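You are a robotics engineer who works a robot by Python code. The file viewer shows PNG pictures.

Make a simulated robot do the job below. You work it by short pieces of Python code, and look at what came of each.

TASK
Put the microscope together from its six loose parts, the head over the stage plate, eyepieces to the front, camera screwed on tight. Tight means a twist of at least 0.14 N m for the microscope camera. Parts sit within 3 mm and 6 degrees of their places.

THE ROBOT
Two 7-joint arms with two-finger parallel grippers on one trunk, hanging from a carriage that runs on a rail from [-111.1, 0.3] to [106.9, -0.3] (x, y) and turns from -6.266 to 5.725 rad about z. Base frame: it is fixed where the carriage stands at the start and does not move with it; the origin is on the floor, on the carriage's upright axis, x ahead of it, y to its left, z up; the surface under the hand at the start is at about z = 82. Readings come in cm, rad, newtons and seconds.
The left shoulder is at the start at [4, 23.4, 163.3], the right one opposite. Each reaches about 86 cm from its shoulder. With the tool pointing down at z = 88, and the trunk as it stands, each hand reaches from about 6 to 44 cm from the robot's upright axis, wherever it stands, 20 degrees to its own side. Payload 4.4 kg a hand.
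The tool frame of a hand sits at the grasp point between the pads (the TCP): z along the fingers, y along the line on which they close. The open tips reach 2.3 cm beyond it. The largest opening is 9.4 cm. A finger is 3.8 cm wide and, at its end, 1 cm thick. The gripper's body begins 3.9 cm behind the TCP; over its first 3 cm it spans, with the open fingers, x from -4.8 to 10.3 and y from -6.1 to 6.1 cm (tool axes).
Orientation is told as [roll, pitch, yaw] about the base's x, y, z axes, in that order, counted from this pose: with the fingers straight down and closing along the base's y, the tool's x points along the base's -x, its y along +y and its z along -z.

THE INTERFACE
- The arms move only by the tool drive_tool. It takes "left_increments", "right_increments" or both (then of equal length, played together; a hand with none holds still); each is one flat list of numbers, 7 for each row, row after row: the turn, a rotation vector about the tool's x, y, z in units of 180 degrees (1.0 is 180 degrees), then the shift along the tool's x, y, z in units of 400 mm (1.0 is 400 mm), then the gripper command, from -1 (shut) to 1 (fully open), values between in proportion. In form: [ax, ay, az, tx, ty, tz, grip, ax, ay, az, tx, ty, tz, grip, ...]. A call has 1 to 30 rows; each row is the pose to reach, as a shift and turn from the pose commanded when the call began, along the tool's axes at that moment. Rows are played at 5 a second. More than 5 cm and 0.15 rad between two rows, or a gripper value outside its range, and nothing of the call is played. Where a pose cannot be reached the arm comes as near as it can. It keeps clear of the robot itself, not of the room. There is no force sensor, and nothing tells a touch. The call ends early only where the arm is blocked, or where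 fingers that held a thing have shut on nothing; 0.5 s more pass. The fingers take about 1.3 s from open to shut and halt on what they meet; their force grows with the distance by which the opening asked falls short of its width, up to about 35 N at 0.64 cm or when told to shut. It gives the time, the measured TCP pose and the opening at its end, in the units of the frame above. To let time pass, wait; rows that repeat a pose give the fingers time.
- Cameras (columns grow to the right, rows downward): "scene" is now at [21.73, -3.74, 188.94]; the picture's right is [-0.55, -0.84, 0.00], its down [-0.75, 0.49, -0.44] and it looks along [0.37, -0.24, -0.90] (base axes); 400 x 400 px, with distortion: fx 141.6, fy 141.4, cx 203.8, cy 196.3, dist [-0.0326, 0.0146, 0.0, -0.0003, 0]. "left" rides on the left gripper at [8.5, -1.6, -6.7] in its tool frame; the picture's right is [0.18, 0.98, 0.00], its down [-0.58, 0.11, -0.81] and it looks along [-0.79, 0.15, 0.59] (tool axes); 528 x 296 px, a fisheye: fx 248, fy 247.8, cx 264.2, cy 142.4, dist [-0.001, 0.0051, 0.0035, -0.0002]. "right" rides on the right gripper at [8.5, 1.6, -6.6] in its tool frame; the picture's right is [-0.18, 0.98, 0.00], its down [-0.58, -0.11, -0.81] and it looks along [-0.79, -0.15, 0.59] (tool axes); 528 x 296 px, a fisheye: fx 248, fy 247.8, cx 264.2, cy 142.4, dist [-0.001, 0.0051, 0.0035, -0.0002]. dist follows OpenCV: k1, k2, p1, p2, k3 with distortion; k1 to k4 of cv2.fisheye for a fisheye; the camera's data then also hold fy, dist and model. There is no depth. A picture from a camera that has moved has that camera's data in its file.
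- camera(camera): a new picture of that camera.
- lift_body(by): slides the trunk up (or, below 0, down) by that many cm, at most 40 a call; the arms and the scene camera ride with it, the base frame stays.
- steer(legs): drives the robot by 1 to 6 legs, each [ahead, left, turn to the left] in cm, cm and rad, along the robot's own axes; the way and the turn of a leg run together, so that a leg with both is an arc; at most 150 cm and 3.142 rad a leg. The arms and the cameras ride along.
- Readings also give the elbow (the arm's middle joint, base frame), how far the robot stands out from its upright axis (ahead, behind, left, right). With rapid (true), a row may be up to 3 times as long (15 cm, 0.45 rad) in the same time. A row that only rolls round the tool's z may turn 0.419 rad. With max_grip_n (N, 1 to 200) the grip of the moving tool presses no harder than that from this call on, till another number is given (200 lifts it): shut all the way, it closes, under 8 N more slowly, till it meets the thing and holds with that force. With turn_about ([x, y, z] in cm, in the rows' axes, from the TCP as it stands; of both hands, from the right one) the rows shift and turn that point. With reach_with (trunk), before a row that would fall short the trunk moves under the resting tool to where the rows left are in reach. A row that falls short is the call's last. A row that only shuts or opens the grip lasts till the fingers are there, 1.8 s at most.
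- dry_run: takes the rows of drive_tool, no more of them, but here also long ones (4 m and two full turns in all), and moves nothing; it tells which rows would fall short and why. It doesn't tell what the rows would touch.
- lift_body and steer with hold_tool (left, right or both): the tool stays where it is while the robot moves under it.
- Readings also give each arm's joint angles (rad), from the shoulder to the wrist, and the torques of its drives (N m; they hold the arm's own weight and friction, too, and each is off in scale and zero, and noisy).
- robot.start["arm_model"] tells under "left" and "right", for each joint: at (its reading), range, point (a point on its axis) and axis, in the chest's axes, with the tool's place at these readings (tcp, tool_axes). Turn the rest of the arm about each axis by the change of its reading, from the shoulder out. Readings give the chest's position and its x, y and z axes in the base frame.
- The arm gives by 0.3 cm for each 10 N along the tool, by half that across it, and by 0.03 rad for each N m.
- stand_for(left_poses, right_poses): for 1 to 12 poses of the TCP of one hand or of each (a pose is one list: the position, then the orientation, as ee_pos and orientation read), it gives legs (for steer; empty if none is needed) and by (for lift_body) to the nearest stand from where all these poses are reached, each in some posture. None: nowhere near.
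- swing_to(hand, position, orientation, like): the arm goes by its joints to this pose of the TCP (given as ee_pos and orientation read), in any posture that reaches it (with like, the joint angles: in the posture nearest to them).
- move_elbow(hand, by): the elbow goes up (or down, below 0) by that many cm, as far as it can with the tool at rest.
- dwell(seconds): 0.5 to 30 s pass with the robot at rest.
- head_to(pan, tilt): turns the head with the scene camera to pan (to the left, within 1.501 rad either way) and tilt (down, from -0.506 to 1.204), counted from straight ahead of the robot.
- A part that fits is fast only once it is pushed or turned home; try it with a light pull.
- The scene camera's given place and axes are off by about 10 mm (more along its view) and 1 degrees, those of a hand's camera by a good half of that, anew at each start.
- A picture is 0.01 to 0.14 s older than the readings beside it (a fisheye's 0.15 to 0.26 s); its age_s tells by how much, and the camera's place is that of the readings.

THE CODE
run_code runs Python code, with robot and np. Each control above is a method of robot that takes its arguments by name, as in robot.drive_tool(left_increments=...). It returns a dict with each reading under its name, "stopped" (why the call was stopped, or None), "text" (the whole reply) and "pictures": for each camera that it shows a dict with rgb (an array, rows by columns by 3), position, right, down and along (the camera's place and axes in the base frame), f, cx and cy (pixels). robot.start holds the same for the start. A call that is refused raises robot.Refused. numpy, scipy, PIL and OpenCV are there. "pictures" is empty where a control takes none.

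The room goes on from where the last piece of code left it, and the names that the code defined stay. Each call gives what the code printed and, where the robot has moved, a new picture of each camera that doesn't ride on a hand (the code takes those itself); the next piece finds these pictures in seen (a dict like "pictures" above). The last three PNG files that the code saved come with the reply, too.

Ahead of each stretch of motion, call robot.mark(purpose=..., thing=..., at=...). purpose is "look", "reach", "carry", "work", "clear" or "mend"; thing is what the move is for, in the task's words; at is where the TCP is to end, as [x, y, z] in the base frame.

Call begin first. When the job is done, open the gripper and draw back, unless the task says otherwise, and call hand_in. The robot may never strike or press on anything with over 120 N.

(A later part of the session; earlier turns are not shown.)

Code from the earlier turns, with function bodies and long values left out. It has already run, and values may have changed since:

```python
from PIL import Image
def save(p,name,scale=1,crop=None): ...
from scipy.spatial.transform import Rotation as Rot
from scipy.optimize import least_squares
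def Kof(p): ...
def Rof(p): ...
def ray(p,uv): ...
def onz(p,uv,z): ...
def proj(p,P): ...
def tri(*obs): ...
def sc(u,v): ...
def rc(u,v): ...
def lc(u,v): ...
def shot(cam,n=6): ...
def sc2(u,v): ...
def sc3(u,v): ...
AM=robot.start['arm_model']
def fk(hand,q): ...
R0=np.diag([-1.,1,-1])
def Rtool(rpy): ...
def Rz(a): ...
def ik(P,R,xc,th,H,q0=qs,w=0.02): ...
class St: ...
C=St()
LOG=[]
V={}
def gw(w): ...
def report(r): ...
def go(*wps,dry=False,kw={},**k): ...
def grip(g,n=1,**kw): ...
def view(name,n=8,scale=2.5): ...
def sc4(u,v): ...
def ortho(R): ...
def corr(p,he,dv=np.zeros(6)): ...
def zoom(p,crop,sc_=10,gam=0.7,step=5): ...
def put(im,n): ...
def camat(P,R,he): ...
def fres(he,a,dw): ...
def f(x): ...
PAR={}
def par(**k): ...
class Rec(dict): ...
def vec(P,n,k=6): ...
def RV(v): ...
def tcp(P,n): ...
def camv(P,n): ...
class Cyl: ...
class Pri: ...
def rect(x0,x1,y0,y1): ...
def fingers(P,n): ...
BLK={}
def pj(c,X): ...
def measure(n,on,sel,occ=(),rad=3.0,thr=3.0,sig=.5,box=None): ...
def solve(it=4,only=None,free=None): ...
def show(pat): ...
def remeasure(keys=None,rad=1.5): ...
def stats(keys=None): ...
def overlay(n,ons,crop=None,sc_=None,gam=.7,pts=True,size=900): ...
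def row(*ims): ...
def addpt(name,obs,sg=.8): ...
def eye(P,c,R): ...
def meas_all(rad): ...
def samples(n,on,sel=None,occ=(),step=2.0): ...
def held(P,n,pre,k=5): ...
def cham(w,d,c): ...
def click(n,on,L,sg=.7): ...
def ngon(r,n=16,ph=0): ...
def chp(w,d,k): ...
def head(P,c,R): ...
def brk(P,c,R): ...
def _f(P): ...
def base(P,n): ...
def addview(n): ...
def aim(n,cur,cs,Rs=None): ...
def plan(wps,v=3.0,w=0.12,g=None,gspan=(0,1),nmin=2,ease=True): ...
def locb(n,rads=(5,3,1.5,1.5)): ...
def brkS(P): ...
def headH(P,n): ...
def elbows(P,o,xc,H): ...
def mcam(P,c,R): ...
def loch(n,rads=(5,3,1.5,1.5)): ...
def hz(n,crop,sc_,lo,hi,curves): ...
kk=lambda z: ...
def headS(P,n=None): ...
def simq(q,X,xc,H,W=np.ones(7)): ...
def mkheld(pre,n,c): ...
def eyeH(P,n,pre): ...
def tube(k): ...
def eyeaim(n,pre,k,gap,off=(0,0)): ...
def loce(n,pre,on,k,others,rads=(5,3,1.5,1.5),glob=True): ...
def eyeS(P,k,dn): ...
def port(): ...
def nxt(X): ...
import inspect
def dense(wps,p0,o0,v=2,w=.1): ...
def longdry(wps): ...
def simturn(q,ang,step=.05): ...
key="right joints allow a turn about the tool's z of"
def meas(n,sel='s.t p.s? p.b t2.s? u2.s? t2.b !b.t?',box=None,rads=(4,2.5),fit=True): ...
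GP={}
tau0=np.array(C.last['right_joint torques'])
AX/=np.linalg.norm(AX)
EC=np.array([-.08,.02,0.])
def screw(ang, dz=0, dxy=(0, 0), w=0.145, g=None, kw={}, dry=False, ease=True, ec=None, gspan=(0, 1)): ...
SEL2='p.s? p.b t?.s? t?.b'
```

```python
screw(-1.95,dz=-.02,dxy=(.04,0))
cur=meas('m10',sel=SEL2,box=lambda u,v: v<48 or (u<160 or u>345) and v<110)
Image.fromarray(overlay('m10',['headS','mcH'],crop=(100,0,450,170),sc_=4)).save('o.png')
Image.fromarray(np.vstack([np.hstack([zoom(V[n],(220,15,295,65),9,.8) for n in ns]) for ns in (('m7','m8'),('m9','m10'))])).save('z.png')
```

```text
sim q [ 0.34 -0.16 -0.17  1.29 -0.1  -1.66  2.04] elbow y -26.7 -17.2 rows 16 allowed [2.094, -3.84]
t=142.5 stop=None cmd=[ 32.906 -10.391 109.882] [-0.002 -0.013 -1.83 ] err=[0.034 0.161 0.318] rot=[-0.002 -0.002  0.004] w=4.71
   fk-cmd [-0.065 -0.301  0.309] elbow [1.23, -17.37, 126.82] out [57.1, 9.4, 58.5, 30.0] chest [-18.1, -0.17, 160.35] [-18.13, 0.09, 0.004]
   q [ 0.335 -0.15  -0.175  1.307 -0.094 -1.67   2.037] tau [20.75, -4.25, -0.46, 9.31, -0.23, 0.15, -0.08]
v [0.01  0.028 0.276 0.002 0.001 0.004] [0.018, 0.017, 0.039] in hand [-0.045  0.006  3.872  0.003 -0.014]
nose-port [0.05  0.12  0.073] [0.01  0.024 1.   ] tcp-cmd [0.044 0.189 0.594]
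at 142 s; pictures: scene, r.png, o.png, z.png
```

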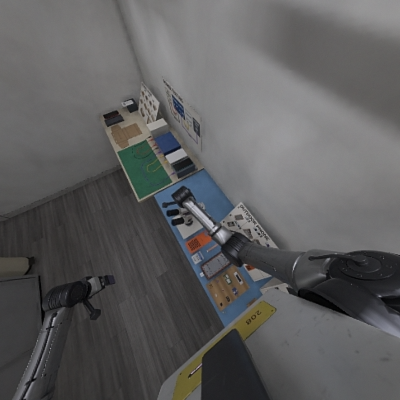

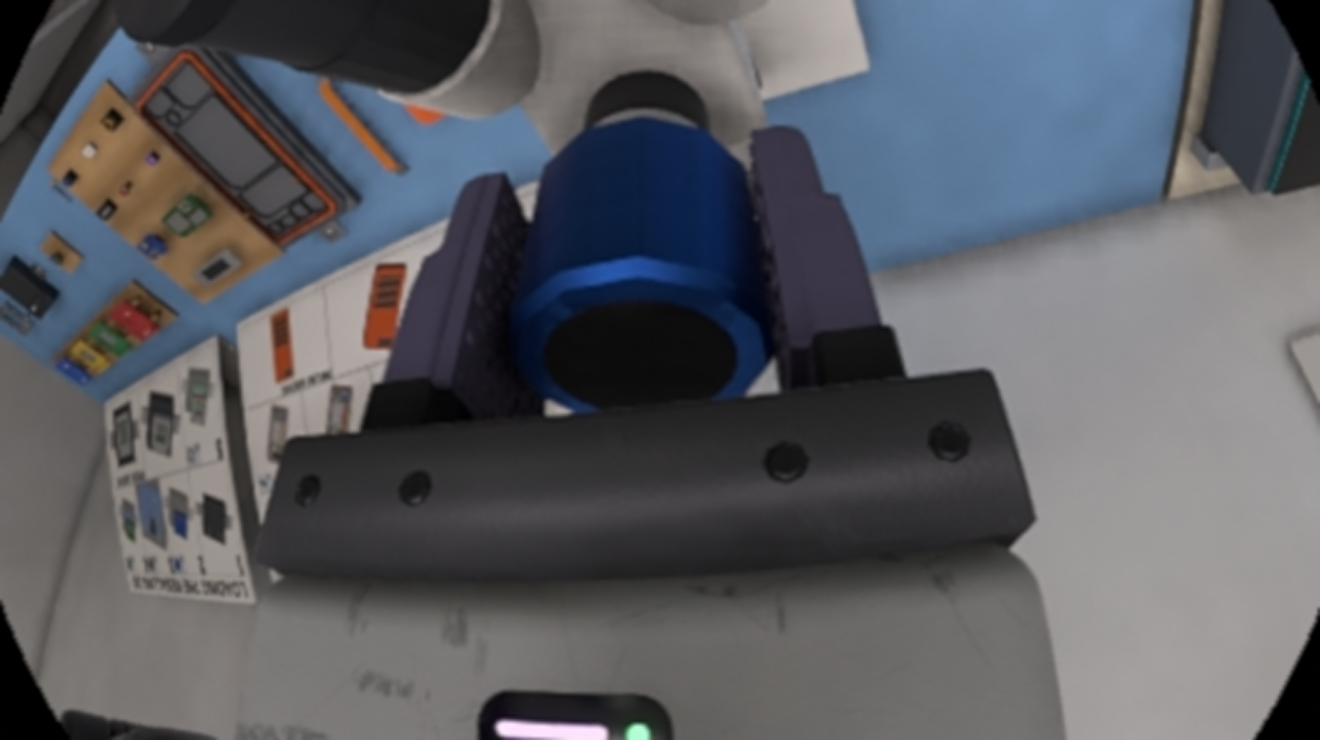

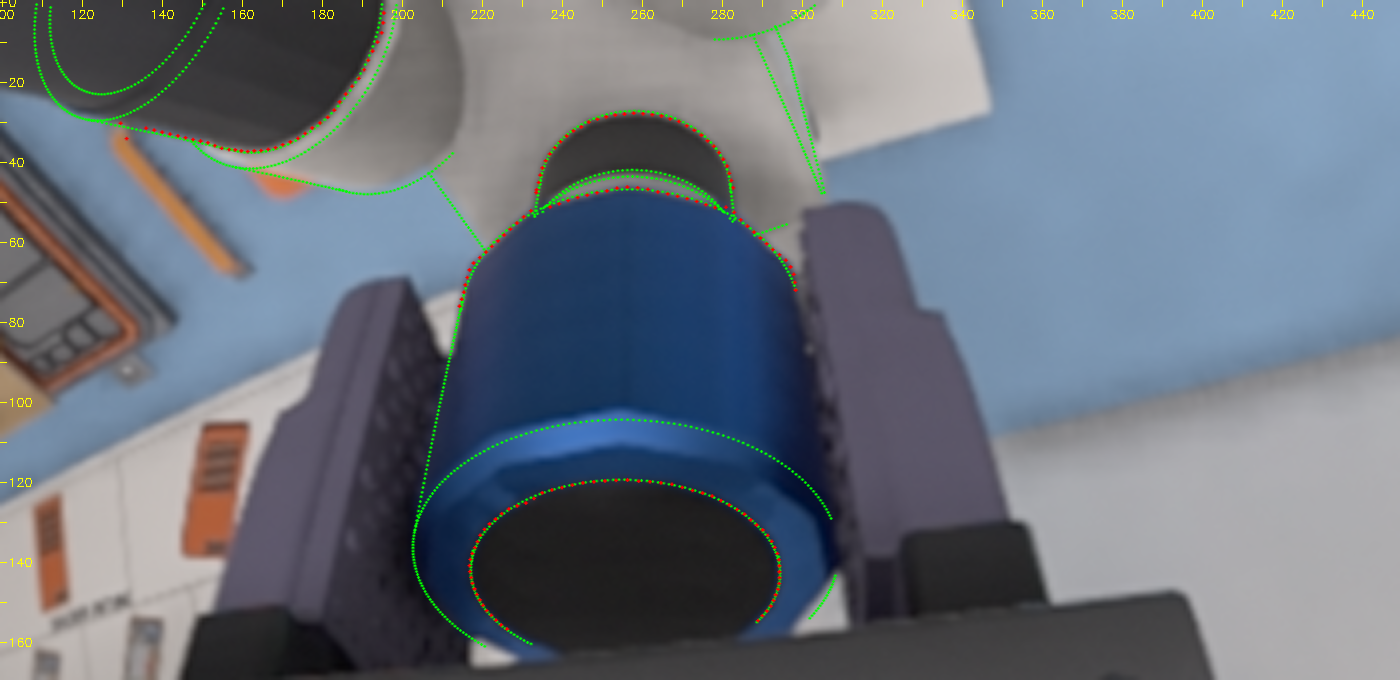

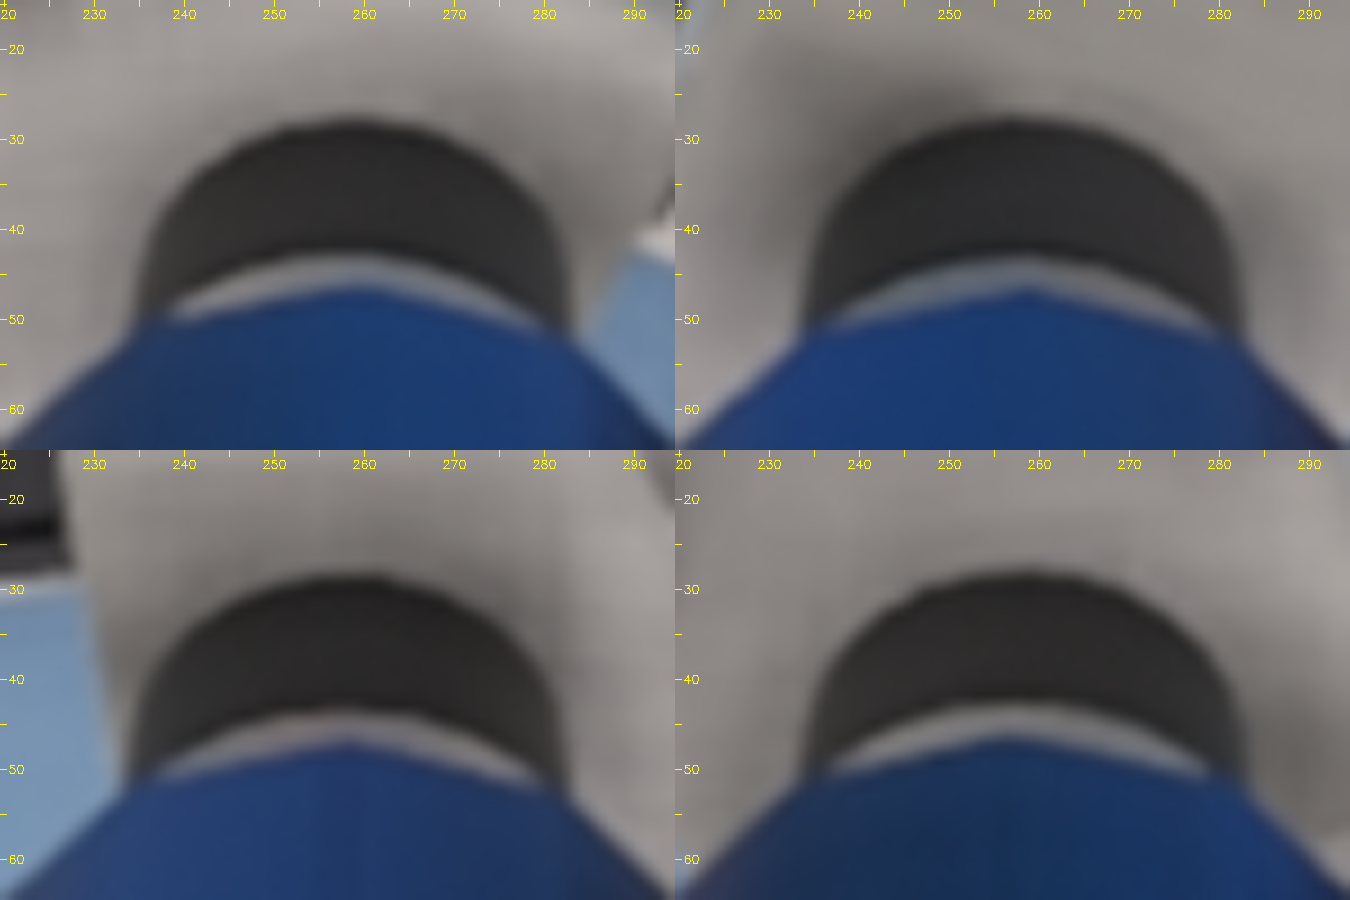

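```python
print(C.last[key])
pq=None
for i,L in enumerate(LOG):
    r=L['r']; q=np.array(r['right_joint angles'])
    print(i,r['clock'],r['right_width'],q.round(2),np.array(r['right_joint torques']),'dq7',None if pq is None else round(q[6]-pq[6],3),'ez',round(r['right_ee_pos'][2]-L['p'][2],2)); pq=q
```

```text
8  0.34 -0.12] dq7 0.0 ez 0.59
11 20.6 5.69 [-0.5   0.08 -0.53  1.58 -0.2  -1.11  0.6 ] [-4.71 -1.71 -1.78  8.02 -0.22 -0.01 -0.07] dq7 -0.002 ez 0.0
12 21.2 5.69 [-0.5   0.08 -0.53  1.58 -0.2  -1.11  0.6 ] [-5.33 -1.5  -1.64  8.52 -0.09 -0.14 -0.13] dq7 0.0 ez 0.04
13 22.2 6.37 [-0.5   0.08 -0.53  1.58 -0.2  -1.11  0.6 ] [-3.73 -3.14 -2.28  8.45  0.   -0.03 -0.08] dq7 0.0 ez 0.08
14 24.6 3.01 [-0.51  0.09 -0.53  1.62 -0.2  -1.14  0.59] [-4.62 -2.54 -2.1   8.9   0.03 -0.02 -0.1 ] dq7 -0.004 ez 0.11
15 26.1 3.02 [-0.5   0.08 -0.53  1.59 -0.2  -1.12  0.6 ] [-3.56 -1.28 -0.65 -3.    0.14  0.87 -0.07] dq7 0.002 ez 0.9
16 27.7 6.4 [-0.51  0.08 -0.53  1.61 -0.21 -1.13  0.59] [-3.52 -3.4  -2.34  9.41 -0.1  -0.06 -0.11] dq7 -0.002 ez -0.05
17 28.5 6.4 [-0.5   0.08 -0.53  1.57 -0.21 -1.11  0.6 ] [-3.23 -3.25 -2.01  8.22 -0.01  0.08 -0.1 ] dq7 0.004 ez 0.09
18 30.1 5.73 [-0.5   0.08 -0.53  1.57 -0.21 -1.11  0.6 ] [-4.22 -2.75 -2.24  8.66  0.06  0.02 -0.1 ] dq7 -0.002 ez 0.09
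19 31.4 5.74 [-0.5   0.08 -0.53  1.59 -0.21 -1.12  0.59] [-4.77 -3.27 -2.33  8.65 -0.11  0.03 -0.07] dq7 -0.002 ez 0.0
20 32.1 5.73 [-0.5   0.08 -0.52  1.57 -0.21 -1.11  0.6 ] [-3.8  -2.25 -1.89  7.38 -0.24 -0.12 -0.08] dq7 0.002 ez 0.21
21 33.9 6.54 [-0.5   0.08 -0.52  1.58 -0.21 -1.11  0.6 ] [-4.65 -2.5  -2.24  8.34 -0.01 -0.04 -0.1 ] dq7 0.0 ez 0.01
22 37.6 5.82 [ 0.14  0.22 -0.19  1.21  0.3  -1.61  0.15] [15.91  3.53  1.7   9.04 -0.05 -0.18 -0.12] dq7 -0.448 ez -0.16
23 39.2 5.82 [ 0.19  0.19 -0.2   1.    0.28 -1.46  0.12] [16.03  3.11  1.37  8.87  0.04 -0.24 -0.08] dq7 -0.028 ez 0.09
24 40.3 3.85 [ 0.19  0.19 -0.2   1.    0.28 -1.46  0.12] [17.01  2.84  1.18  7.76 -0.11 -0.34 -0.06] dq7 0.0 ez 0.09
25 41.6 3.85 [ 0.19  0.19 -0.21  0.99  0.29 -1.45  0.12] [18.19  3.15  1.84 10.    0.38 -0.41 -0.14] dq7 0.0 ez 0.02
26 45.2 3.85 [-0.53  0.2  -0.38  2.15  0.1  -1.86  0.45] [-2.28  0.02 -0.9  12.11  0.49 -0.31 -0.12] dq7 0.331 ez 0.07
27 46.7 3.85 [-0.59  0.27 -0.31  2.14  0.16 -1.78  0.41] [-4.2   1.5  -0.26 12.04  0.41 -0.3  -0.14] dq7 -0.036 ez -0.01
28 47.6 3.85 [-0.58  0.27 -0.3   2.13  0.16 -1.77  0.41] [-2.98  1.58 -0.1  11.45  0.48 -0.3  -0.15] dq7 -0.004 ez 0.02
29 48.7 3.86 [-0.58  0.26 -0.31  2.09  0.16 -1.74  0.4 ] [-2.6   0.95 -0.09 11.27  0.41 -0.25 -0.16] dq7 -0.005 ez 0.02
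30 49.9 3.86 [-0.56  0.26 -0.31  2.03  0.15 -1.69  0.4 ] [-3.14  1.39 -0.13 11.38  0.36 -0.26 -0.15] dq7 -0.005 ez -0.02
31 51.4 3.86 [-0.54  0.25 -0.32  1.91  0.15 -1.6   0.38] [-2.06  1.39  0.55 10.88  0.13 -0.37 -0.14] dq7 -0.016 ez 0.11
32 52.7 3.86 [-0.53  0.25 -0.32  1.89  0.15 -1.58  0.38] [-1.66  1.95  0.89  2.38 -0.61  1.02 -0.1 ] dq7 -0.005 ez 0.83
33 54.0 3.86 [-0.54  0.25 -0.32  1.9   0.15 -1.59  0.38] [-1.76  1.37  0.38 10.6   0.01 -0.36 -0.09] dq7 0.003 ez -0.07
34 54.7 3.86 [-0.54  0.25 -0.32  1.91  0.15 -1.59  0.39] [-3.43  1.51 -0.05 11.05  0.37 -0.36 -0.11] dq7 0.004 ez 0.03
35 55.6 3.86 [-0.54  0.25 -0.32  1.89  0.15 -1.58  0.38] [-2.67  1.52  0.37  7.15  0.04  0.34 -0.14] dq7 -0.006 ez 0.41
36 57.4 6.05 [-0.54  0.25 -0.32  1.9   0.14 -1.59  0.39] [-2.84  1.29 -0.09  9.12  0.14 -0.23 -0.1 ] dq7 0.006 ez -0.03
37 61.2 7.31 [-0.34 -0.04  0.28  1.73  0.15 -1.44  1.06] [ 1.96  1.22 -0.17 10.58  0.08 -0.03 -0.12] dq7 0.672 ez -0.05
38 62.7 7.31 [-0.29 -0.03  0.29  1.5   0.15 -1.26  1.03] [ 4.04  1.62  0.15  9.06  0.12  0.03 -0.11] dq7 -0.025 ez 0.19
39 63.9 5.8 [-0.29 -0.03  0.29  1.5   0.15 -1.26  1.03] [ 3.07  1.6   0.15  9.39  0.09 -0.04 -0.09] dq7 0.0 ez 0.03
40 70.0 5.8 [-0.1   0.47 -1.01  2.13  0.11 -1.77 -0.48] [ 6.37 -0.57  1.49 14.26 -0.12 -0.08 -0.07] dq7 -1.518 ez 0.06
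41 70.7 5.8 [-0.14  0.44 -0.96  2.13  0.08 -1.77 -0.54] [ 5.84 -0.09  0.93 14.98  0.1  -0.06 -0.06] dq7 -0.053 ez 0.05
42 72.1 5.8 [-0.14  0.44 -0.96  2.13  0.08 -1.77 -0.54] [ 5.25 -0.62  1.19 14.74  0.05 -0.05 -0.1 ] dq7 0.0 ez 0.09
43 73.4 5.8 [-0.14  0.44 -0.96  2.08  0.07 -1.73 -0.54] [ 5.07 -1.03  1.   14.83 -0.07  0.02 -0.09] dq7 0.0 ez 0.09
44 74.6 5.8 [-0.14  0.44 -0.97  2.05  0.07 -1.7  -0.55] [ 4.79  0.11  1.09 15.   -0.2  -0.02 -0.07] dq7 -0.007 ez 0.04
45 75.9 5.8 [-0.14  0.43 -0.97  1.97  0.07 -1.63 -0.55] [ 6.56  0.4   1.88 14.06 -0.3  -0.16 -0.11] dq7 -0.001 ez -0.0
46 77.2 5.8 [-0.13  0.43 -0.98  1.94  0.07 -1.6  -0.55] [ 6.54 -0.11  1.84 13.58 -0.65 -0.23 -0.09] dq7 -0.002 ez 0.05
47 78.7 5.8 [-0.13  0.42 -0.98  1.93  0.06 -1.6  -0.55] [ 2.19  2.22  1.08  2.15 -0.11  1.   -0.12] dq7 0.003 ez 1.06
48 79.5 5.8 [-0.13  0.42 -0.98  1.93  0.06 -1.59 -0.55] [ 4.51  1.54  2.01 12.36 -0.37 -0.18 -0.12] dq7 -0.001 ez 0.16
49 81.1 7.0 [-0.14  0.42 -0.98  1.93  0.06 -1.59 -0.54] [ 3.03  0.15  0.55 10.6  -0.19 -0.15 -0.07] dq7 0.005 ez -0.09
50 82.8 7.0 [-0.13  0.44 -0.96  2.13  0.08 -1.78 -0.54] [ 4.51  0.28  1.   11.02  0.03 -0.12 -0.13] dq7 0.005 ez 0.01
51 84.3 7.0 [-0.13  0.44 -0.96  2.13  0.08 -1.78 -0.54] [ 4.17  1.16  0.8  10.68 -0.08 -0.06 -0.11] dq7 0.0 ez 0.06
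52 87.2 4.48 [-0.04  0.35 -0.97  1.41  0.75 -0.69 -1.02] [ 6.35 -0.43  1.15  9.26  0.29  0.16 -0.08] dq7 -0.482 ez 0.08
53 89.0 4.48 [ 0.03  0.2  -1.02  1.09  0.85 -0.55 -1.16] [ 6.59 -1.96  0.87  8.74  0.23  0.1  -0.06] dq7 -0.143 ez -0.01
54 90.0 3.8 [ 0.03  0.2  -1.02  1.1   0.85 -0.55 -1.16] [ 7.02 -2.29  0.61  8.26  0.31  0.13 -0.1 ] dq7 0.0 ez 0.01
55 93.9 3.8 [-0.31  0.15 -1.33  1.98 -0.33 -1.95 -0.3 ] [-5.13 -6.18 -2.84 10.04 -0.08 -0.13 -0.09] dq7 0.856 ez 0.14
56 94.8 3.8 [-0.31  0.16 -1.33  1.97 -0.32 -1.92 -0.3 ] [-5.79 -5.03 -2.74 10.25 -0.05 -0.12 -0.08] dq7 0.005 ez 0.03
57 95.6 3.8 [-0.31  0.17 -1.32  1.98 -0.32 -1.92 -0.3 ] [-4.51 -4.93 -2.77 10.58 -0.06 -0.17 -0.11] dq7 -0.004 ez 0.07
58 96.8 3.8 [-0.31  0.18 -1.32  1.98 -0.31 -1.91 -0.3 ] [-3.65 -4.33 -1.93 10.45 -0.39 -0.2  -0.13] dq7 0.002 ez -0.03
59 98.3 3.8 [-0.32  0.22 -1.31  1.97 -0.31 -1.87 -0.3 ] [-5.27 -1.21 -2.02  8.71 -0.36 -0.5  -0.08] dq7 0.005 ez 0.2
60 99.7 4.67 [-0.32  0.22 -1.31  1.97 -0.31 -1.87 -0.3 ] [-5.5  -4.52 -2.77 10.25 -0.18 -0.23 -0.07] dq7 0.0 ez 0.04
61 104.5 4.67 [ 0.06  0.3  -0.92  1.31  0.84 -0.75 -1.1 ] [ 9.28 -0.38  1.64  9.56  0.34  0.23 -0.1 ] dq7 -0.806 ez 0.01
62 106.3 4.67 [ 0.12  0.14 -0.96  0.96  0.98 -0.6  -1.32] [10.02 -2.51  0.94  8.01  0.31  0.04 -0.09] dq7 -0.215 ez 0.13
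63 107.2 3.8 [ 0.12  0.14 -0.96  0.96  0.98 -0.6  -1.32] [10.63 -3.    1.04  7.98  0.39  0.1  -0.1 ] dq7 0.0 ez 0.12
64 111.0 3.8 [-0.18  0.15 -1.29  1.98 -0.2  -1.98 -0.33] [-1.39 -5.47 -1.32 10.97 -0.01 -0.13 -0.13] dq7 0.985 ez 0.06
65 112.5 3.8 [-0.18  0.17 -1.27  1.98 -0.18 -1.96 -0.33] [-1.15 -4.61 -1.01 10.55 -0.11 -0.19 -0.1 ] dq7 0.0 ez 0.21
66 114.3 3.8 [-0.18  0.21 -1.26  1.97 -0.18 -1.92 -0.33] [-0.71 -1.17 -0.96  8.15 -0.25 -0.44 -0.08] dq7 0.0 ez 0.29
67 115.7 4.71 [-0.18  0.21 -1.26  1.97 -0.18 -1.91 -0.33] [-1.57 -3.92 -1.56 10.59 -0.15 -0.21 -0.11] dq7 0.001 ez 0.17
68 120.4 6.09 [ 0.53  0.22 -1.55  1.15  0.64 -1.04 -2.4 ] [18.82 -2.69  3.82  6.49 -0.1   0.02 -0.07] dq7 -2.071 ez 0.07
69 122.0 6.09 [ 0.48  0.03 -1.56  0.67  0.72 -0.79 -2.66] [17.26 -4.5   2.02  4.99 -0.13  0.01 -0.07] dq7 -0.252 ez 0.09
70 123.4 4.7 [ 0.48  0.03 -1.56  0.67  0.72 -0.78 -2.65] [17.84 -3.67  2.2   4.82 -0.1   0.03 -0.08] dq7 0.002 ez 0.09
71 126.4 4.69 [ 0.88  0.43 -1.41  1.45  0.96 -1.36 -2.63] [28.3   0.24  7.69  5.73  0.06 -0.05 -0.13] dq7 0.023 ez 0.23
72 129.3 4.69 [ 0.88  0.43 -1.41  1.45  0.96 -1.36 -2.63] [27.8  -0.13  7.63  5.57  0.01 -0.01 -0.11] dq7 0.0 ez 0.19
73 131.4 4.69 [ 0.87  0.39 -1.42  1.33  0.96 -1.31 -2.74] [28.77 -0.26  7.33  5.43  0.04 -0.06 -0.11] dq7 -0.107 ez 0.31
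74 132.6 4.69 [ 0.86  0.38 -1.43  1.32  0.96 -1.29 -2.74] [25.61  1.97  5.94  3.31 -0.27  0.01 -0.12] dq7 -0.001 ez 0.46
75 135.4 4.69 [ 0.7   0.33 -1.13  1.31  0.77 -1.44 -1.33] [25.04 -0.49  6.06  6.84 -0.34  0.1  -0.06] dq7 1.412 ez 0.45
76 139.2 4.71 [ 0.47  0.15 -0.66  1.31  0.38 -1.62  0.46] [21.94 -0.82  3.51  7.09 -0.57  0.34 -0.07] dq7 1.783 ez 0.46
77 142.5 4.71 [ 0.34 -0.15 -0.18  1.31 -0.09 -1.67  2.04] [20.75 -4.25 -0.46  9.31 -0.23  0.15 -0.08] dq7 1.58 ez 0.32
at 142 s; pictures: none, as the robot has not moved
```

```python
print(C.last[key])
def frames(q):
    m=AM['right']; R=np.eye(3); Rs=[]
    for i in range(7):
        a=np.array(m['axis'][i]); R=R@Rot.from_rotvec(a/np.linalg.norm(a)*(q[i]-m['at'][i])).as_matrix(); Rs.append(R)
    return Rs
def regr(q):
    p,r,pts,axs=fk('right',q); Rs=frames(q); g=np.array([0,0,9.81]); Y=np.zeros((7,28))
    for l in range(7):
        for j in range(l+1):
            Y[j,4*l]=axs[j]@np.cross((pts[l]-pts[j])/100,g)
            for k in range(3): Y[j,4*l+1+k]=axs[j]@np.cross(Rs[l][:,k]*.1,g)
    return np.c_[Y,np.eye(7)*np.array([1,1,1,1,.2,.2,.2])]
def Jt(q):
    p,r,pts,axs=fk('right',q); return np.c_[np.cross(axs,p-pts)/100,axs]
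fr=[0,1,2,22,23,36,37,38,50,51,52,53,55,56,61,62,64,67,68,69]; ld=[71,72,73]
sg=np.array([.5,.4,.2,.3,.07,.07,.025])
A=[];b=[]
for i in fr+ld:
    r=LOG[i]['r']; q=np.array(r['right_joint angles']); A.append(np.c_[regr(q),Jt(q)[:,2]*(i in ld)]/sg[:,None]); b.append(np.array(r['right_joint torques'])/sg)
A=np.vstack(A);b=np.concatenate(b); TH=np.linalg.solve(A.T@A+np.eye(36)/4,A.T@b); print('rms',np.sqrt(np.mean((A@TH-b)**2)),'load N',TH[-1])
def wrench(r):
    q=np.array(r['right_joint angles']); d=np.array(r['right_joint torques'])-regr(q)@TH[:-1]; J=Jt(q)/sg[:,None]
    return np.linalg.lstsq(J,d/sg,rcond=None)[0],d
for i in range(71,len(LOG)): print(i,*[a.round(2) for a in wrench(LOG[i]['r'])])
```

```text
[0.175, -5.934]
rms 1.0457122374852252 load N 0.31557581375819704
71 [ 1.18  0.33 -0.   -0.05  0.27  0.03] [ 0.77 -0.04  0.06 -0.15  0.07 -0.03 -0.03]
72 [ 1.98  1.28 -1.07 -0.19  0.33  0.01] [ 0.25 -0.42  0.   -0.3   0.02  0.02 -0.01]
73 [ 2.35  1.25 -0.79 -0.21  0.45  0.01] [ 0.76 -0.39  0.05 -0.29  0.06 -0.04 -0.01]
74 [ 4.1  -1.34 -8.11  0.1   0.43  0.02] [-2.33  1.91 -1.23 -2.41 -0.25  0.04 -0.02]
75 [ 1.93  1.39 -3.13 -0.36 -0.04 -0.04] [-1.05 -0.35 -0.28 -0.64 -0.36  0.13  0.04]
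76 [ 7.92  1.01 -9.26 -0.48  0.7  -0.04] [-1.27  1.14 -0.09 -2.78 -0.58  0.33  0.03]
77 [ 3.64 -0.28 -4.66 -0.14  0.4  -0.03] [-0.71  1.25  0.34 -1.34 -0.2   0.15  0.02]
at 142 s; pictures: none, as the robot has not moved
```

```python
go((C.p+[0,0,.4],C.rpy),v=.3)
print(*[a.round(2) for a in wrench(C.last)])
view('m11')
Image.fromarray(np.hstack([zoom(V[n],(200,15,315,135),6,.8) for n in ('m10','m11')])).save('z.png')
```

```text
t=143.3 stop=None cmd=[ 32.906 -10.391 110.282] [-0.002 -0.013 -1.83 ] err=[ 0.034  0.081 -0.092] rot=[-0.001 -0.     0.008] w=4.72
   fk-cmd [ 0.021 -0.405  0.023] elbow [0.98, -17.26, 126.45] out [57.1, 9.4, 58.5, 29.9] chest [-18.12, -0.16, 160.33] [-18.13, 0.09, 0.004]
   q [ 0.337 -0.148 -0.175  1.309 -0.093 -1.672  2.033] tau [26.83, -4.26, -0.83, 13.21, -0.16, -0.16, -0.1]
[ 3.65 -1.24  8.18 -0.    0.71 -0.01] [ 5.31  1.19 -0.05  2.55 -0.13 -0.16  0.  ]
at 143 s; pictures: scene, r.png, z.png
```

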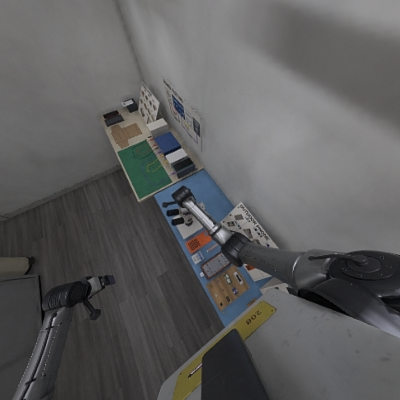

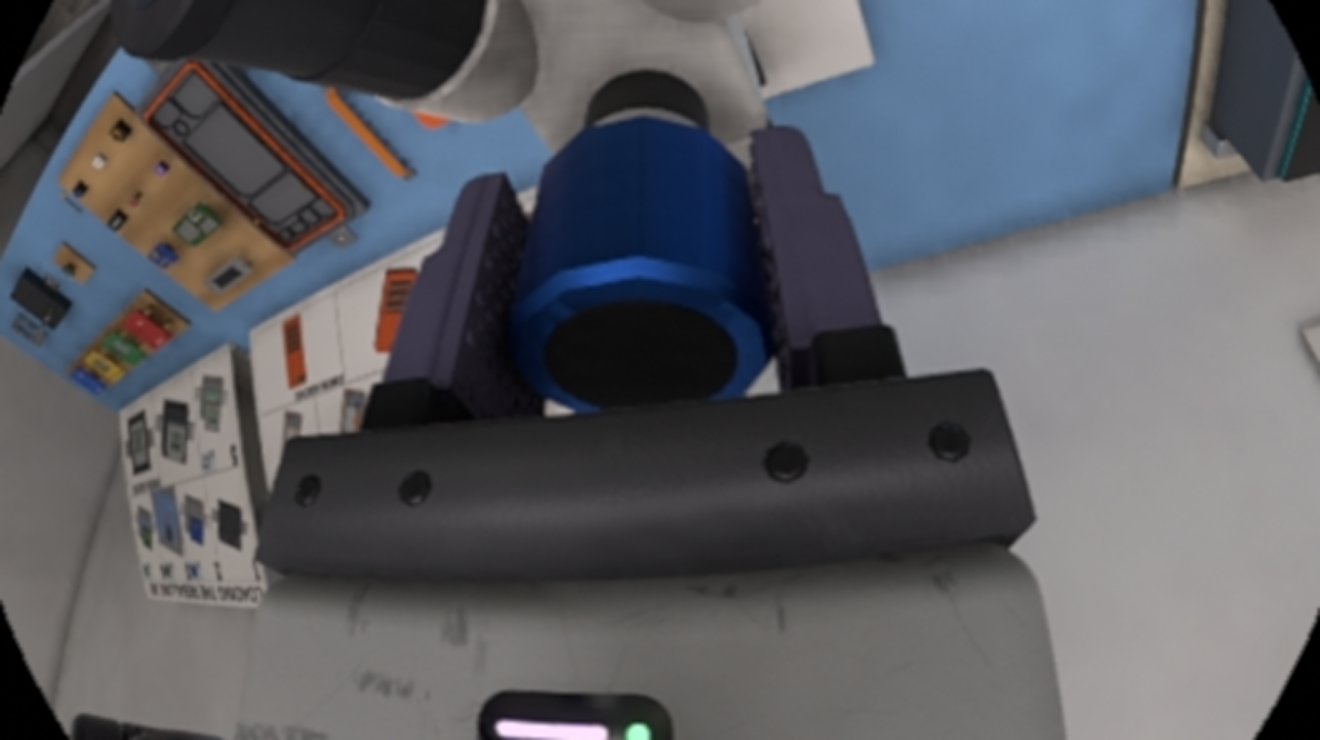

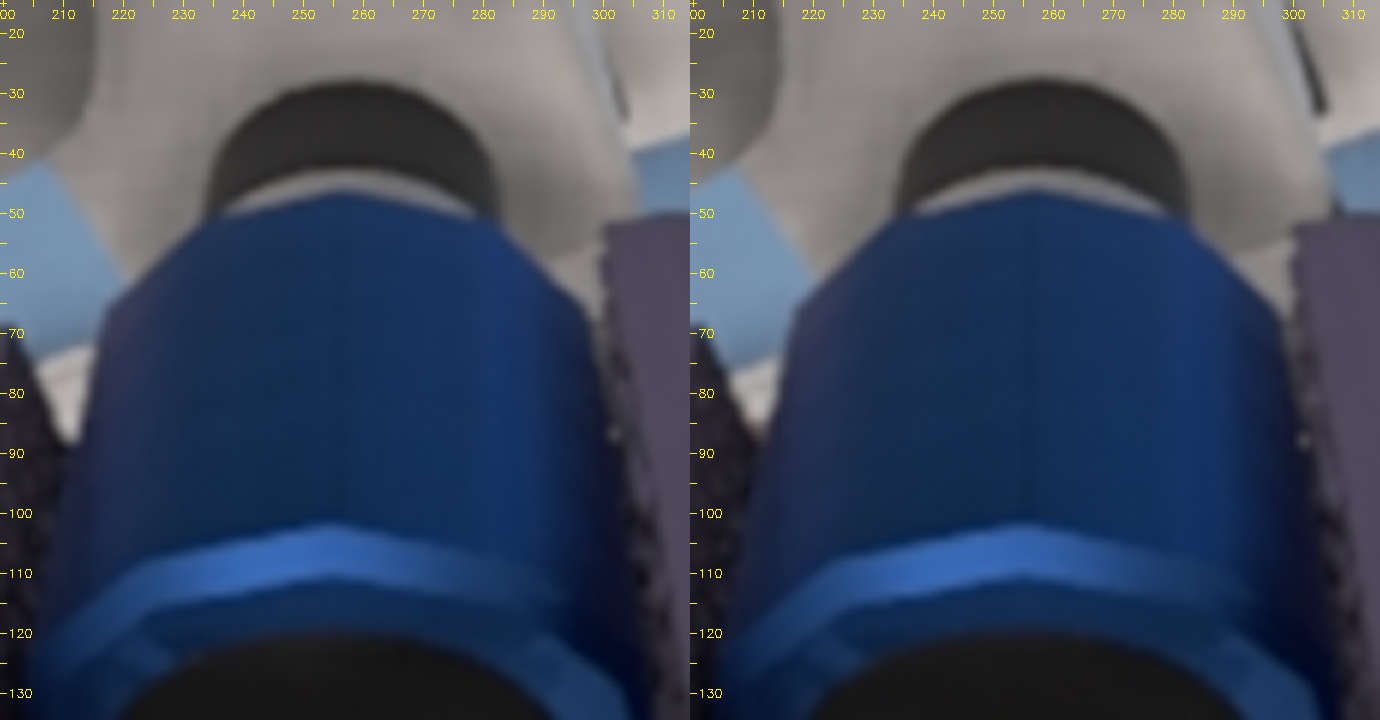

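```python
def rewind(ang,dz0=0,shift=(0,0,0),wopen=5.7,F=6,dry=False):
    R=Rtool(C.rpy); go_=gw(wopen); rows=[]; d0=R.T@np.array([0,0,dz0])/40; d1=d0+R.T@np.array(shift)/40
    if dz0: rows.append(np.r_[0,0,0,d0,-1])
    rows.append(np.r_[0,0,0,d0,go_])
    n=int(np.ceil((ang-.13-.3)/.4)); A=np.r_[.13,.13+(ang-.43)*np.arange(1,n+1)/n,ang-.08,ang]; X=[]
    for a in A:
        rv=Rot.from_rotvec([0,0,-a]); rows.append(np.r_[rv.as_rotvec()/np.pi,d1,go_])
        o=Rot.from_matrix(R@rv.as_matrix()@R0).as_euler('xyz'); o[2]+=2*np.pi*np.round((C.rpy[2]+a-o[2])/(2*np.pi)); X.append(np.r_[C.p+R@d1*40,o])
    rows.append(np.r_[rows[-1][:6],-1]); flat=[float(a) for a in np.ravel(rows)]; X=np.array(X)
    Q,E=simturn(C.last['right_joint angles'],-ang); print('sim',Q[-1].round(2),'elbow y',E[:,1].min().round(1),len(rows),C.last[key])
    d=robot.dry_run(right_increments=flat)
    if dry or 'every row is in reach' not in d['text']: print('DRY',d['text']); return
    r=robot.drive_tool(right_increments=flat,max_grip_n=F); C.p=X[-1,:3].copy(); C.rpy=X[-1,3:].copy(); C.g=-1; report(r)
    if r['stopped']: print(r['text'])
    return r
robot.mark(purpose='work',thing='microscope camera',at=[32.9,-10.47,110.0])
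rewind(5.55,dz0=-.25,shift=(0,-.08,0))
print(*[a.round(2) for a in wrench(C.last)])
cur=meas('m12')
Image.fromarray(np.hstack([zoom(V[n],(200,15,315,135),6,.8) for n in ('m7','m12')])).save('z.png')
```

```text
sim [ 0.87  0.38 -1.43  1.31  0.96 -1.3  -2.75] elbow y -34.4 19 [0.175, -5.934]
DRY right hand would fall short: row 11, 12, 13, 14, 15, 16 (row 11: the arm would meet the robot's body; short by 0.0 cm and 1.99 rad; another posture of the arm reaches the last pose; with reach_with the robot looks for a place from which the rows are in reach)
[ 3.65 -1.24  8.18 -0.    0.71 -0.01] [ 5.31  1.19 -0.05  2.55 -0.13 -0.16  0.  ]
v [-0.046  0.079  0.042 -0.004 -0.001 -0.005] [0.015, 0.013, 0.029] in hand [-0.024  0.011  3.868  0.003 -0.013]
nose-port [ 0.006  0.088 -0.166] [0.009 0.029 1.   ] tcp-cmd [-0.012  0.16  -0.05 ]
at 143 s; pictures: scene, r.png, z.png
```

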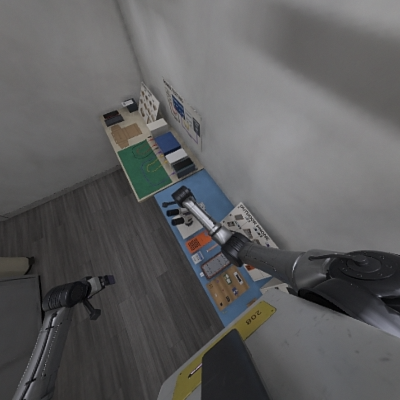

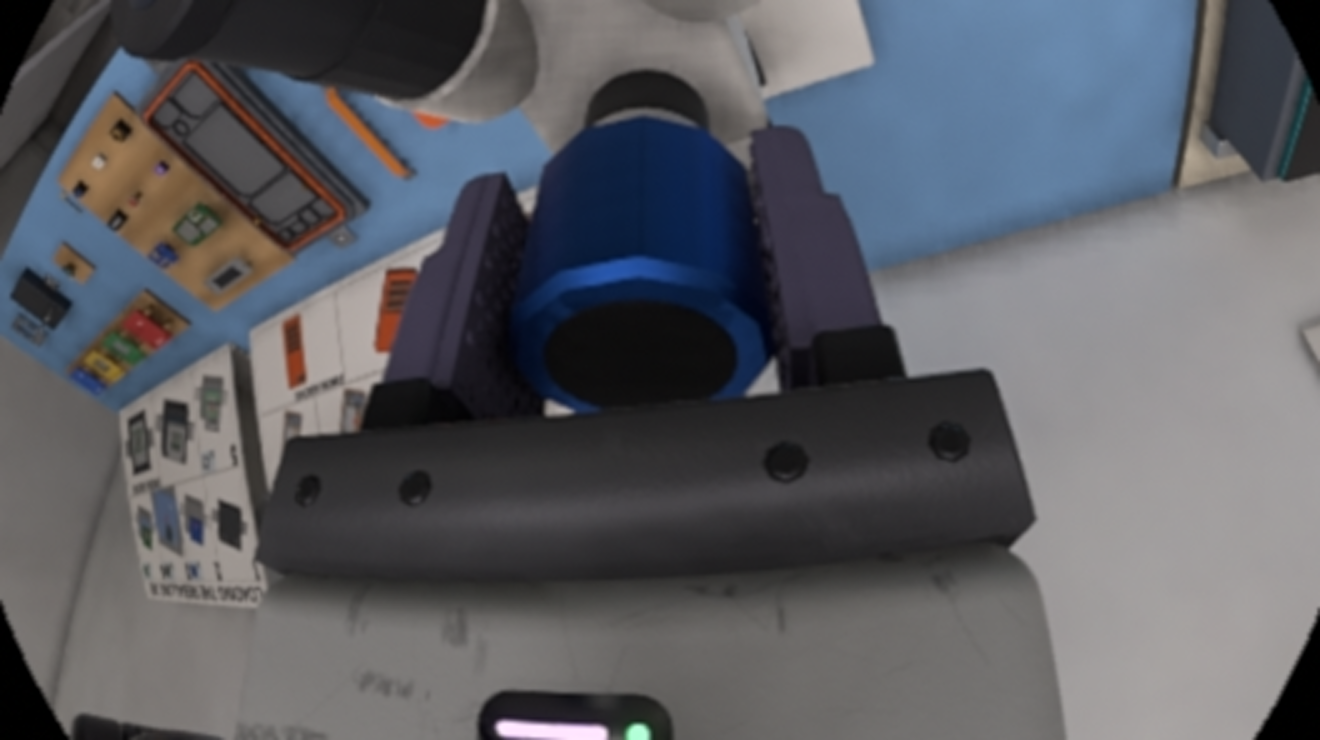

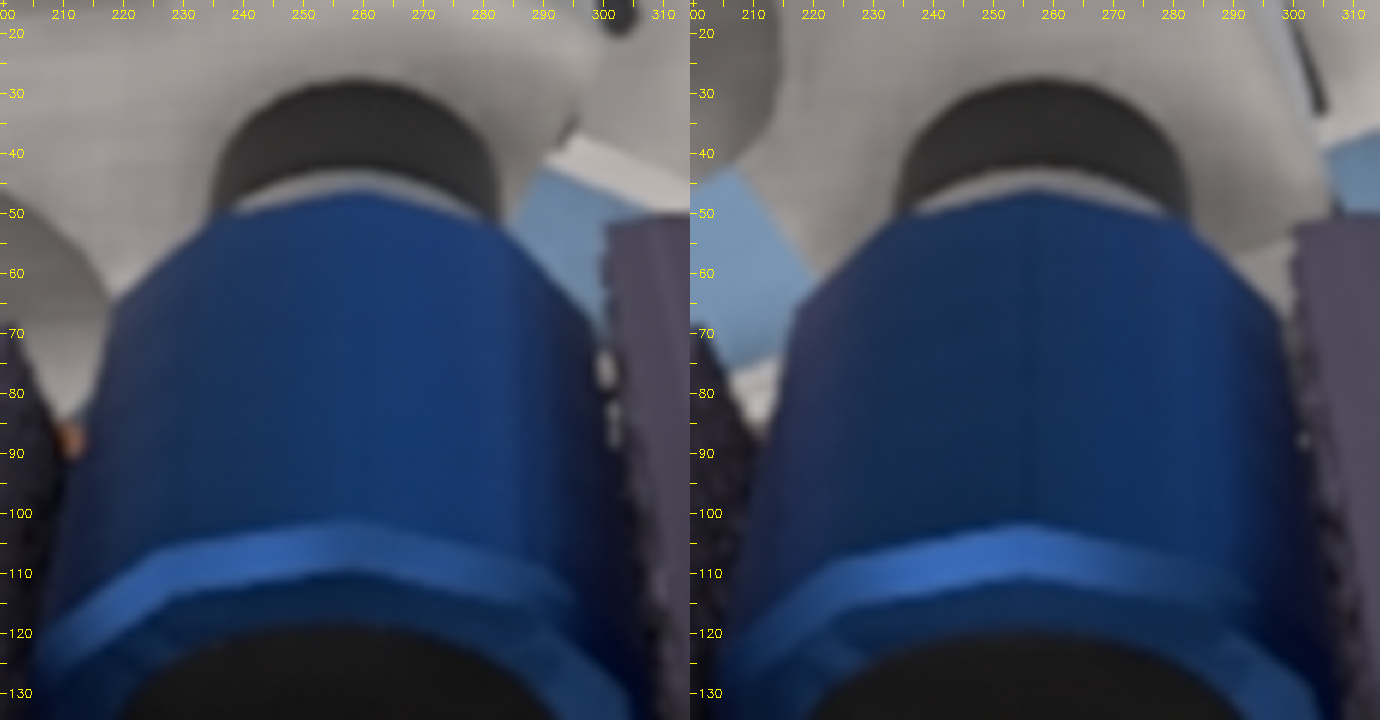

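```python
src=inspect.getsource(rewind).replace("rows.append(np.r_[rv.as_rotvec()/np.pi,d1,go_])","rows.append(np.r_[0,0,-a/np.pi,d1,go_])"); exec(src)
r=rewind(5.55,dz0=-.25,shift=(0,-.08,0))
if r:
    print(*[a.round(2) for a in wrench(C.last)])
    cur=meas('m13')
    Image.fromarray(np.hstack([zoom(V[n],(200,15,315,135),6,.8) for n in ('m7','m13')])).save('z.png')
```

```text
sim [ 0.87  0.38 -1.43  1.31  0.96 -1.3  -2.75] elbow y -34.4 19 [0.175, -5.934]
t=149.2 stop=None cmd=[ 32.906 -10.471 110.032] [ 0.007 -0.011  3.72 ] err=[0.034 0.151 0.178] rot=[-0.005 -0.001  0.001] w=4.72
   fk-cmd [ 0.016 -0.317  0.285] elbow [13.9, -34.32, 137.29] out [62.0, 9.4, 58.5, 41.9] chest [-18.12, -0.17, 160.31] [-18.13, 0.09, 0.004]
   q [ 0.866  0.377 -1.429  1.309  0.956 -1.302 -2.742] tau [28.76, 1.04, 7.14, 3.98, -0.51, 0.02, -0.11]
[ 5.64  0.12 -4.   -0.27  0.47  0.  ] [ 0.74  1.   -0.01 -1.71 -0.49  0.05 -0.01]
v [-0.018  0.007  0.092 -0.    -0.    -0.001] [0.017, 0.011, 0.026] in hand [ 0.006  0.018  3.934  0.002 -0.01 ]
nose-port [ 0.039  0.021 -0.162] [0.013 0.021 1.   ] tcp-cmd [0.016 0.158 0.27 ]
at 149 s; pictures: scene, r.png, z.png
```

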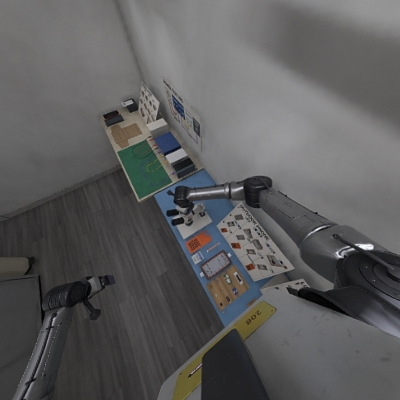

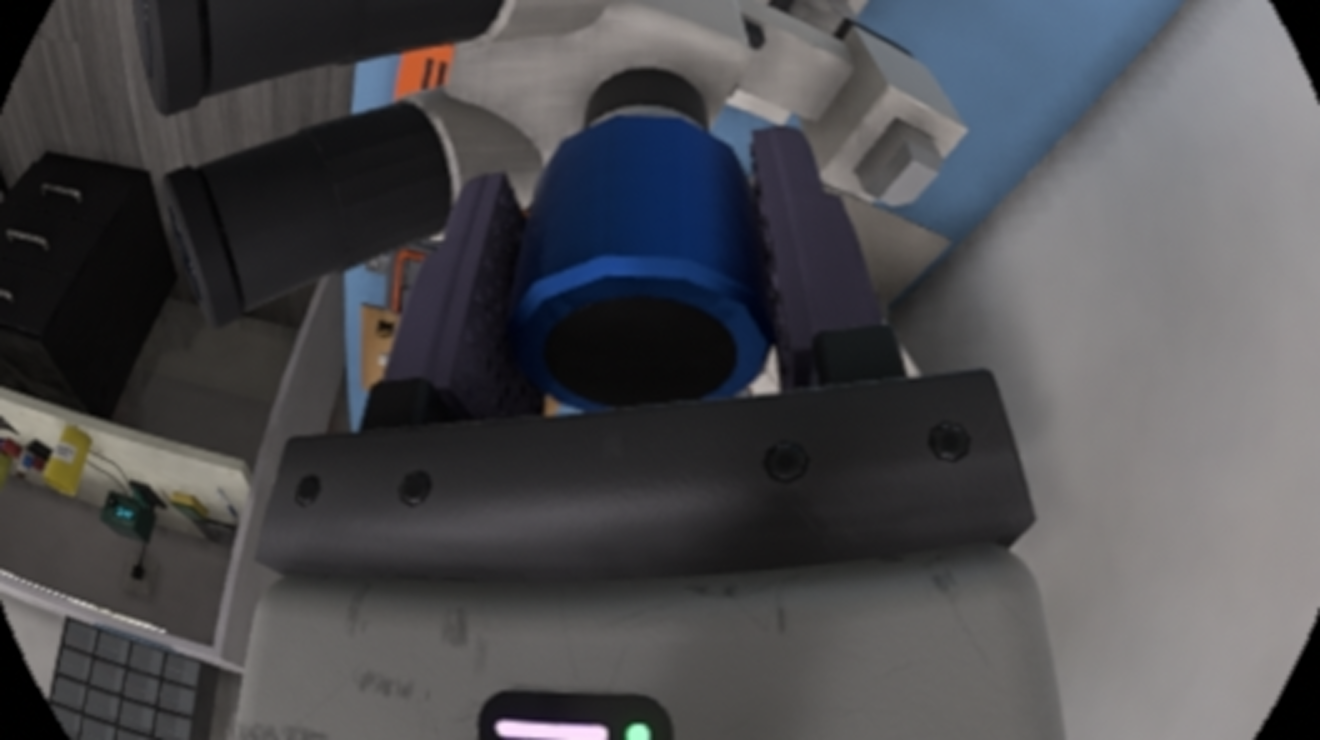

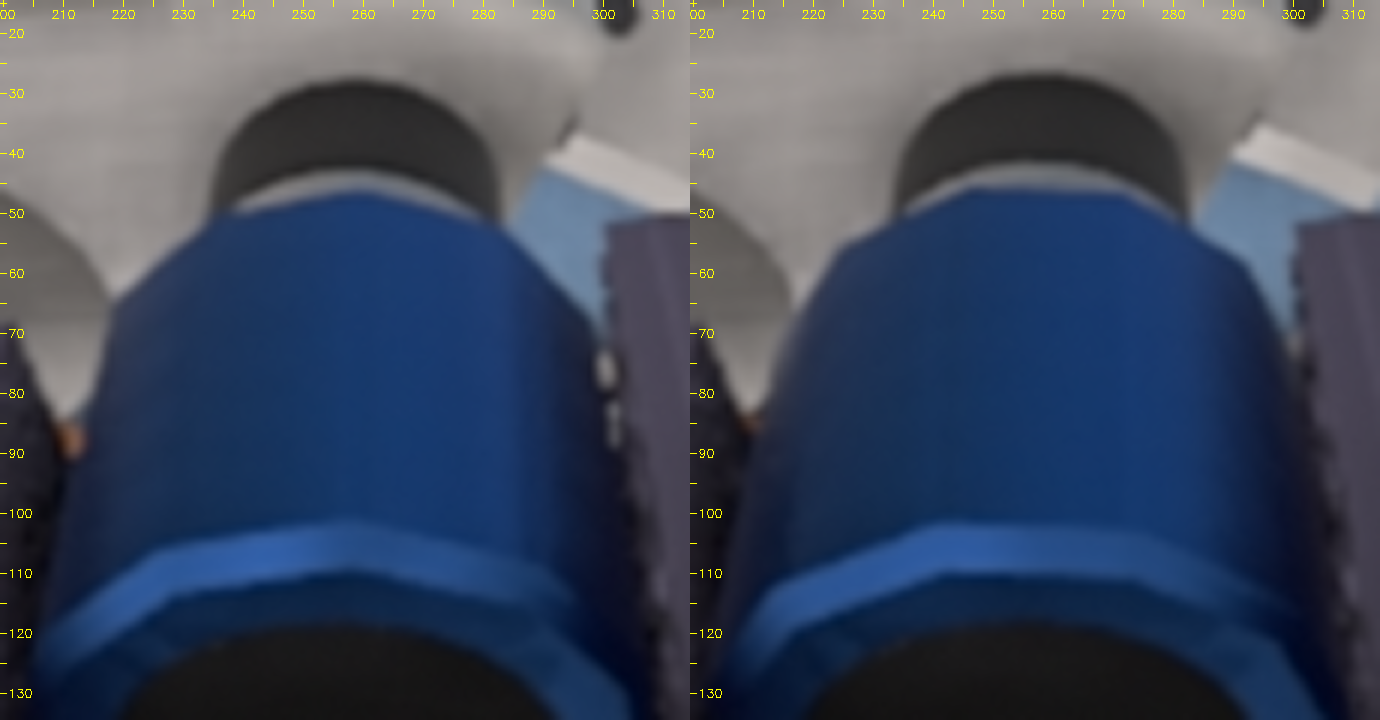

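```python
def phase(n):
    c=camv(PAR,n); cc,R=held(PAR,n,GP.get(n,meas.pre)); U=np.vstack([a[3] for a in BLK[(n,'mcH')].items if a[0]=='m'])
    d=ray(c,U)@R; o=(c['position']-cc)@R; X=o+d*((PAR['mh0']-o[2])/d[:,2])[:,None]; th=np.arctan2(X[:,1],X[:,0]); rr=np.hypot(X[:,0],X[:,1])
    A=np.c_[np.ones_like(th),np.cos(th),np.sin(th),np.cos(2*th),np.cos(12*th),np.sin(12*th)]; s=least_squares(lambda k:A@k-rr,[2.3,0,0,0,0,0],loss='soft_l1',f_scale=.02).x
    return round(float(np.degrees(np.arctan2(s[5],s[4]))/12%30),1),round(float(np.hypot(s[4],s[5])),3)
print({n:phase(n) for n in ('m6','m7','m8','m9','m10','m12','m13')})
def roll(ang,w=.26,dz=0,kw={}):
    # pure clockwise roll about the tool's z
    R=Rtool(C.rpy); d=R.T@np.array([0,0,dz])/40
    if ang>.4: n=int(np.ceil((ang-.24)/w)); A=np.r_[.13,.13+(ang-.24)*np.arange(1,n+1)/n,ang]
    else: n=int(np.ceil(ang/min(w,.14))); A=ang*np.arange(1,n+1)/n
    flat=[float(x) for a in A for x in np.r_[0,0,a/np.pi,d,-1]]
    assert ang<=C.last[key][0]+.1
    t=robot.dry_run(right_increments=flat)['text']; assert 'every row is in reach' in t,t
    r=robot.drive_tool(right_increments=flat,**kw)
    o=Rot.from_matrix(R@Rot.from_rotvec([0,0,ang]).as_matrix()@R0).as_euler('xyz'); o[2]+=2*np.pi*np.round((C.rpy[2]-ang-o[2])/(2*np.pi)); C.rpy=o; C.p=C.p+[0,0,dz]; report(r)
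    print('   wrench',wrench(r)[0].round(2))
    if r['stopped']: print(r['text'])
    return r
NV=[13]
def stroke(parts,dz=-.025):
    ph0=phase(f'm{NV[0]}')[0]
    for a in parts:
        r=roll(a,dz=dz); NV[0]+=1; n=f'm{NV[0]}'
        meas(n,sel=SEL2,box=lambda u,v: v<48 or (u<160 or u>345) and v<110); ph=phase(n); dph=(ph[0]-ph0+15)%30-15; ph0=ph[0]; tq=r['right_joint torques'][6]+.10
        print('  ',n,'phase',ph,'change',round(dph,1),'twist',round(tq,2))
        if r['stopped'] or tq>.1 or abs(dph)>3.5: return True
    return False
done=stroke([1.85,1.85,1.85]); print(done)
Image.fromarray(np.hstack([zoom(V[n],(200,15,315,135),6,.8) for n in ('m13',f'm{NV[0]}')])).save('z.png')
```

```text
{'m6': (16.5, 0.03), 'm7': (16.5, 0.028), 'm8': (17.1, 0.033), 'm9': (17.8, 0.033), 'm10': (18.9, 0.029), 'm12': (18.6, 0.029), 'm13': (1.1, 0.026)}
t=151.5 stop=None cmd=[ 32.906 -10.471 110.007] [0.008 0.01  1.87 ] err=[0.034 0.121 0.183] rot=[ 0.    -0.     0.002] w=4.71
   fk-cmd [-0.124 -0.317  0.178] elbow [9.75, -32.47, 132.58] out [56.5, 9.4, 58.5, 40.7] chest [-18.1, -0.17, 160.32] [-18.13, 0.09, 0.004]
   q [ 0.661  0.314 -1.068  1.309  0.717 -1.47  -1.051] tau [26.6, -0.23, 5.39, 7.15, -0.21, -0.11, -0.07]
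   wrench [ 2.85  1.77 -2.52 -0.55  0.34 -0.03]
v [-0.049  0.011 -0.038  0.     0.    -0.   ] [0.012, 0.047, 0.098] in hand [ 0.011 -0.004  3.937  0.008 -0.007]
nose-port [-0.005  0.018 -0.315] [0.    0.003 1.   ] tcp-cmd [-0.015  0.132  0.145]
   m14 phase (2.0, 0.027) change 0.9 twist 0.03
t=153.6 stop=None cmd=[ 32.906 -10.471 109.982] [-0.012  0.005  0.02 ] err=[0.014 0.151 0.158] rot=[-0.004  0.003 -0.002] w=4.69
   fk-cmd [-0.119 -0.303  0.175] elbow [5.04, -26.93, 127.98] out [56.4, 9.4, 58.5, 34.9] chest [-18.11, -0.16, 160.26] [-18.13, 0.09, 0.004]
   q [ 0.466  0.147 -0.653  1.307  0.377 -1.625  0.56 ] tau [23.16, -1.08, 3.48, 8.56, -0.38, 0.18, -0.11]
   wrench [ 4.25  0.31 -4.36 -0.3   0.33  0.01]
v [ 0.005 -0.059 -0.106 -0.001 -0.     0.001] [0.02, 0.01, 0.035] in hand [-0.021  0.002  3.929  0.005 -0.016]
nose-port [ 0.038 -0.028 -0.425] [-0.01   0.021  1.   ] tcp-cmd [0.019 0.092 0.052]
   m15 phase (3.4, 0.027) change 1.4 twist -0.01
t=155.7 stop=None cmd=[ 32.906 -10.471 109.957] [-0.002 -0.013 -1.83 ] err=[0.064 0.091 0.143] rot=[ 0.    -0.002  0.002] w=4.72
   fk-cmd [-0.021 -0.31   0.229] elbow [1.12, -17.86, 126.34] out [57.2, 9.4, 58.5, 29.9] chest [-18.12, -0.17, 160.32] [-18.13, 0.09, 0.004]
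   q [ 0.337 -0.143 -0.182  1.307 -0.084 -1.67   2.044] tau [23.52, -3.87, -0.1, 10.3, -0.49, 0.15, -0.07]
   wrench [ 7.44 -0.75 -1.73 -0.31  0.96 -0.04]
v [-0.046  0.098  0.31   0.001  0.     0.002] [0.017, 0.015, 0.034] in hand [ 0.052  0.01   3.909  0.003 -0.012]
nose-port [ 0.055  0.131 -0.031] [0.01  0.023 1.   ] tcp-cmd [0.019 0.189 0.453]
   m16 phase (4.8, 0.024) change 1.4 twist 0.03
False
at 156 s; pictures: scene, r.png, z.png
```

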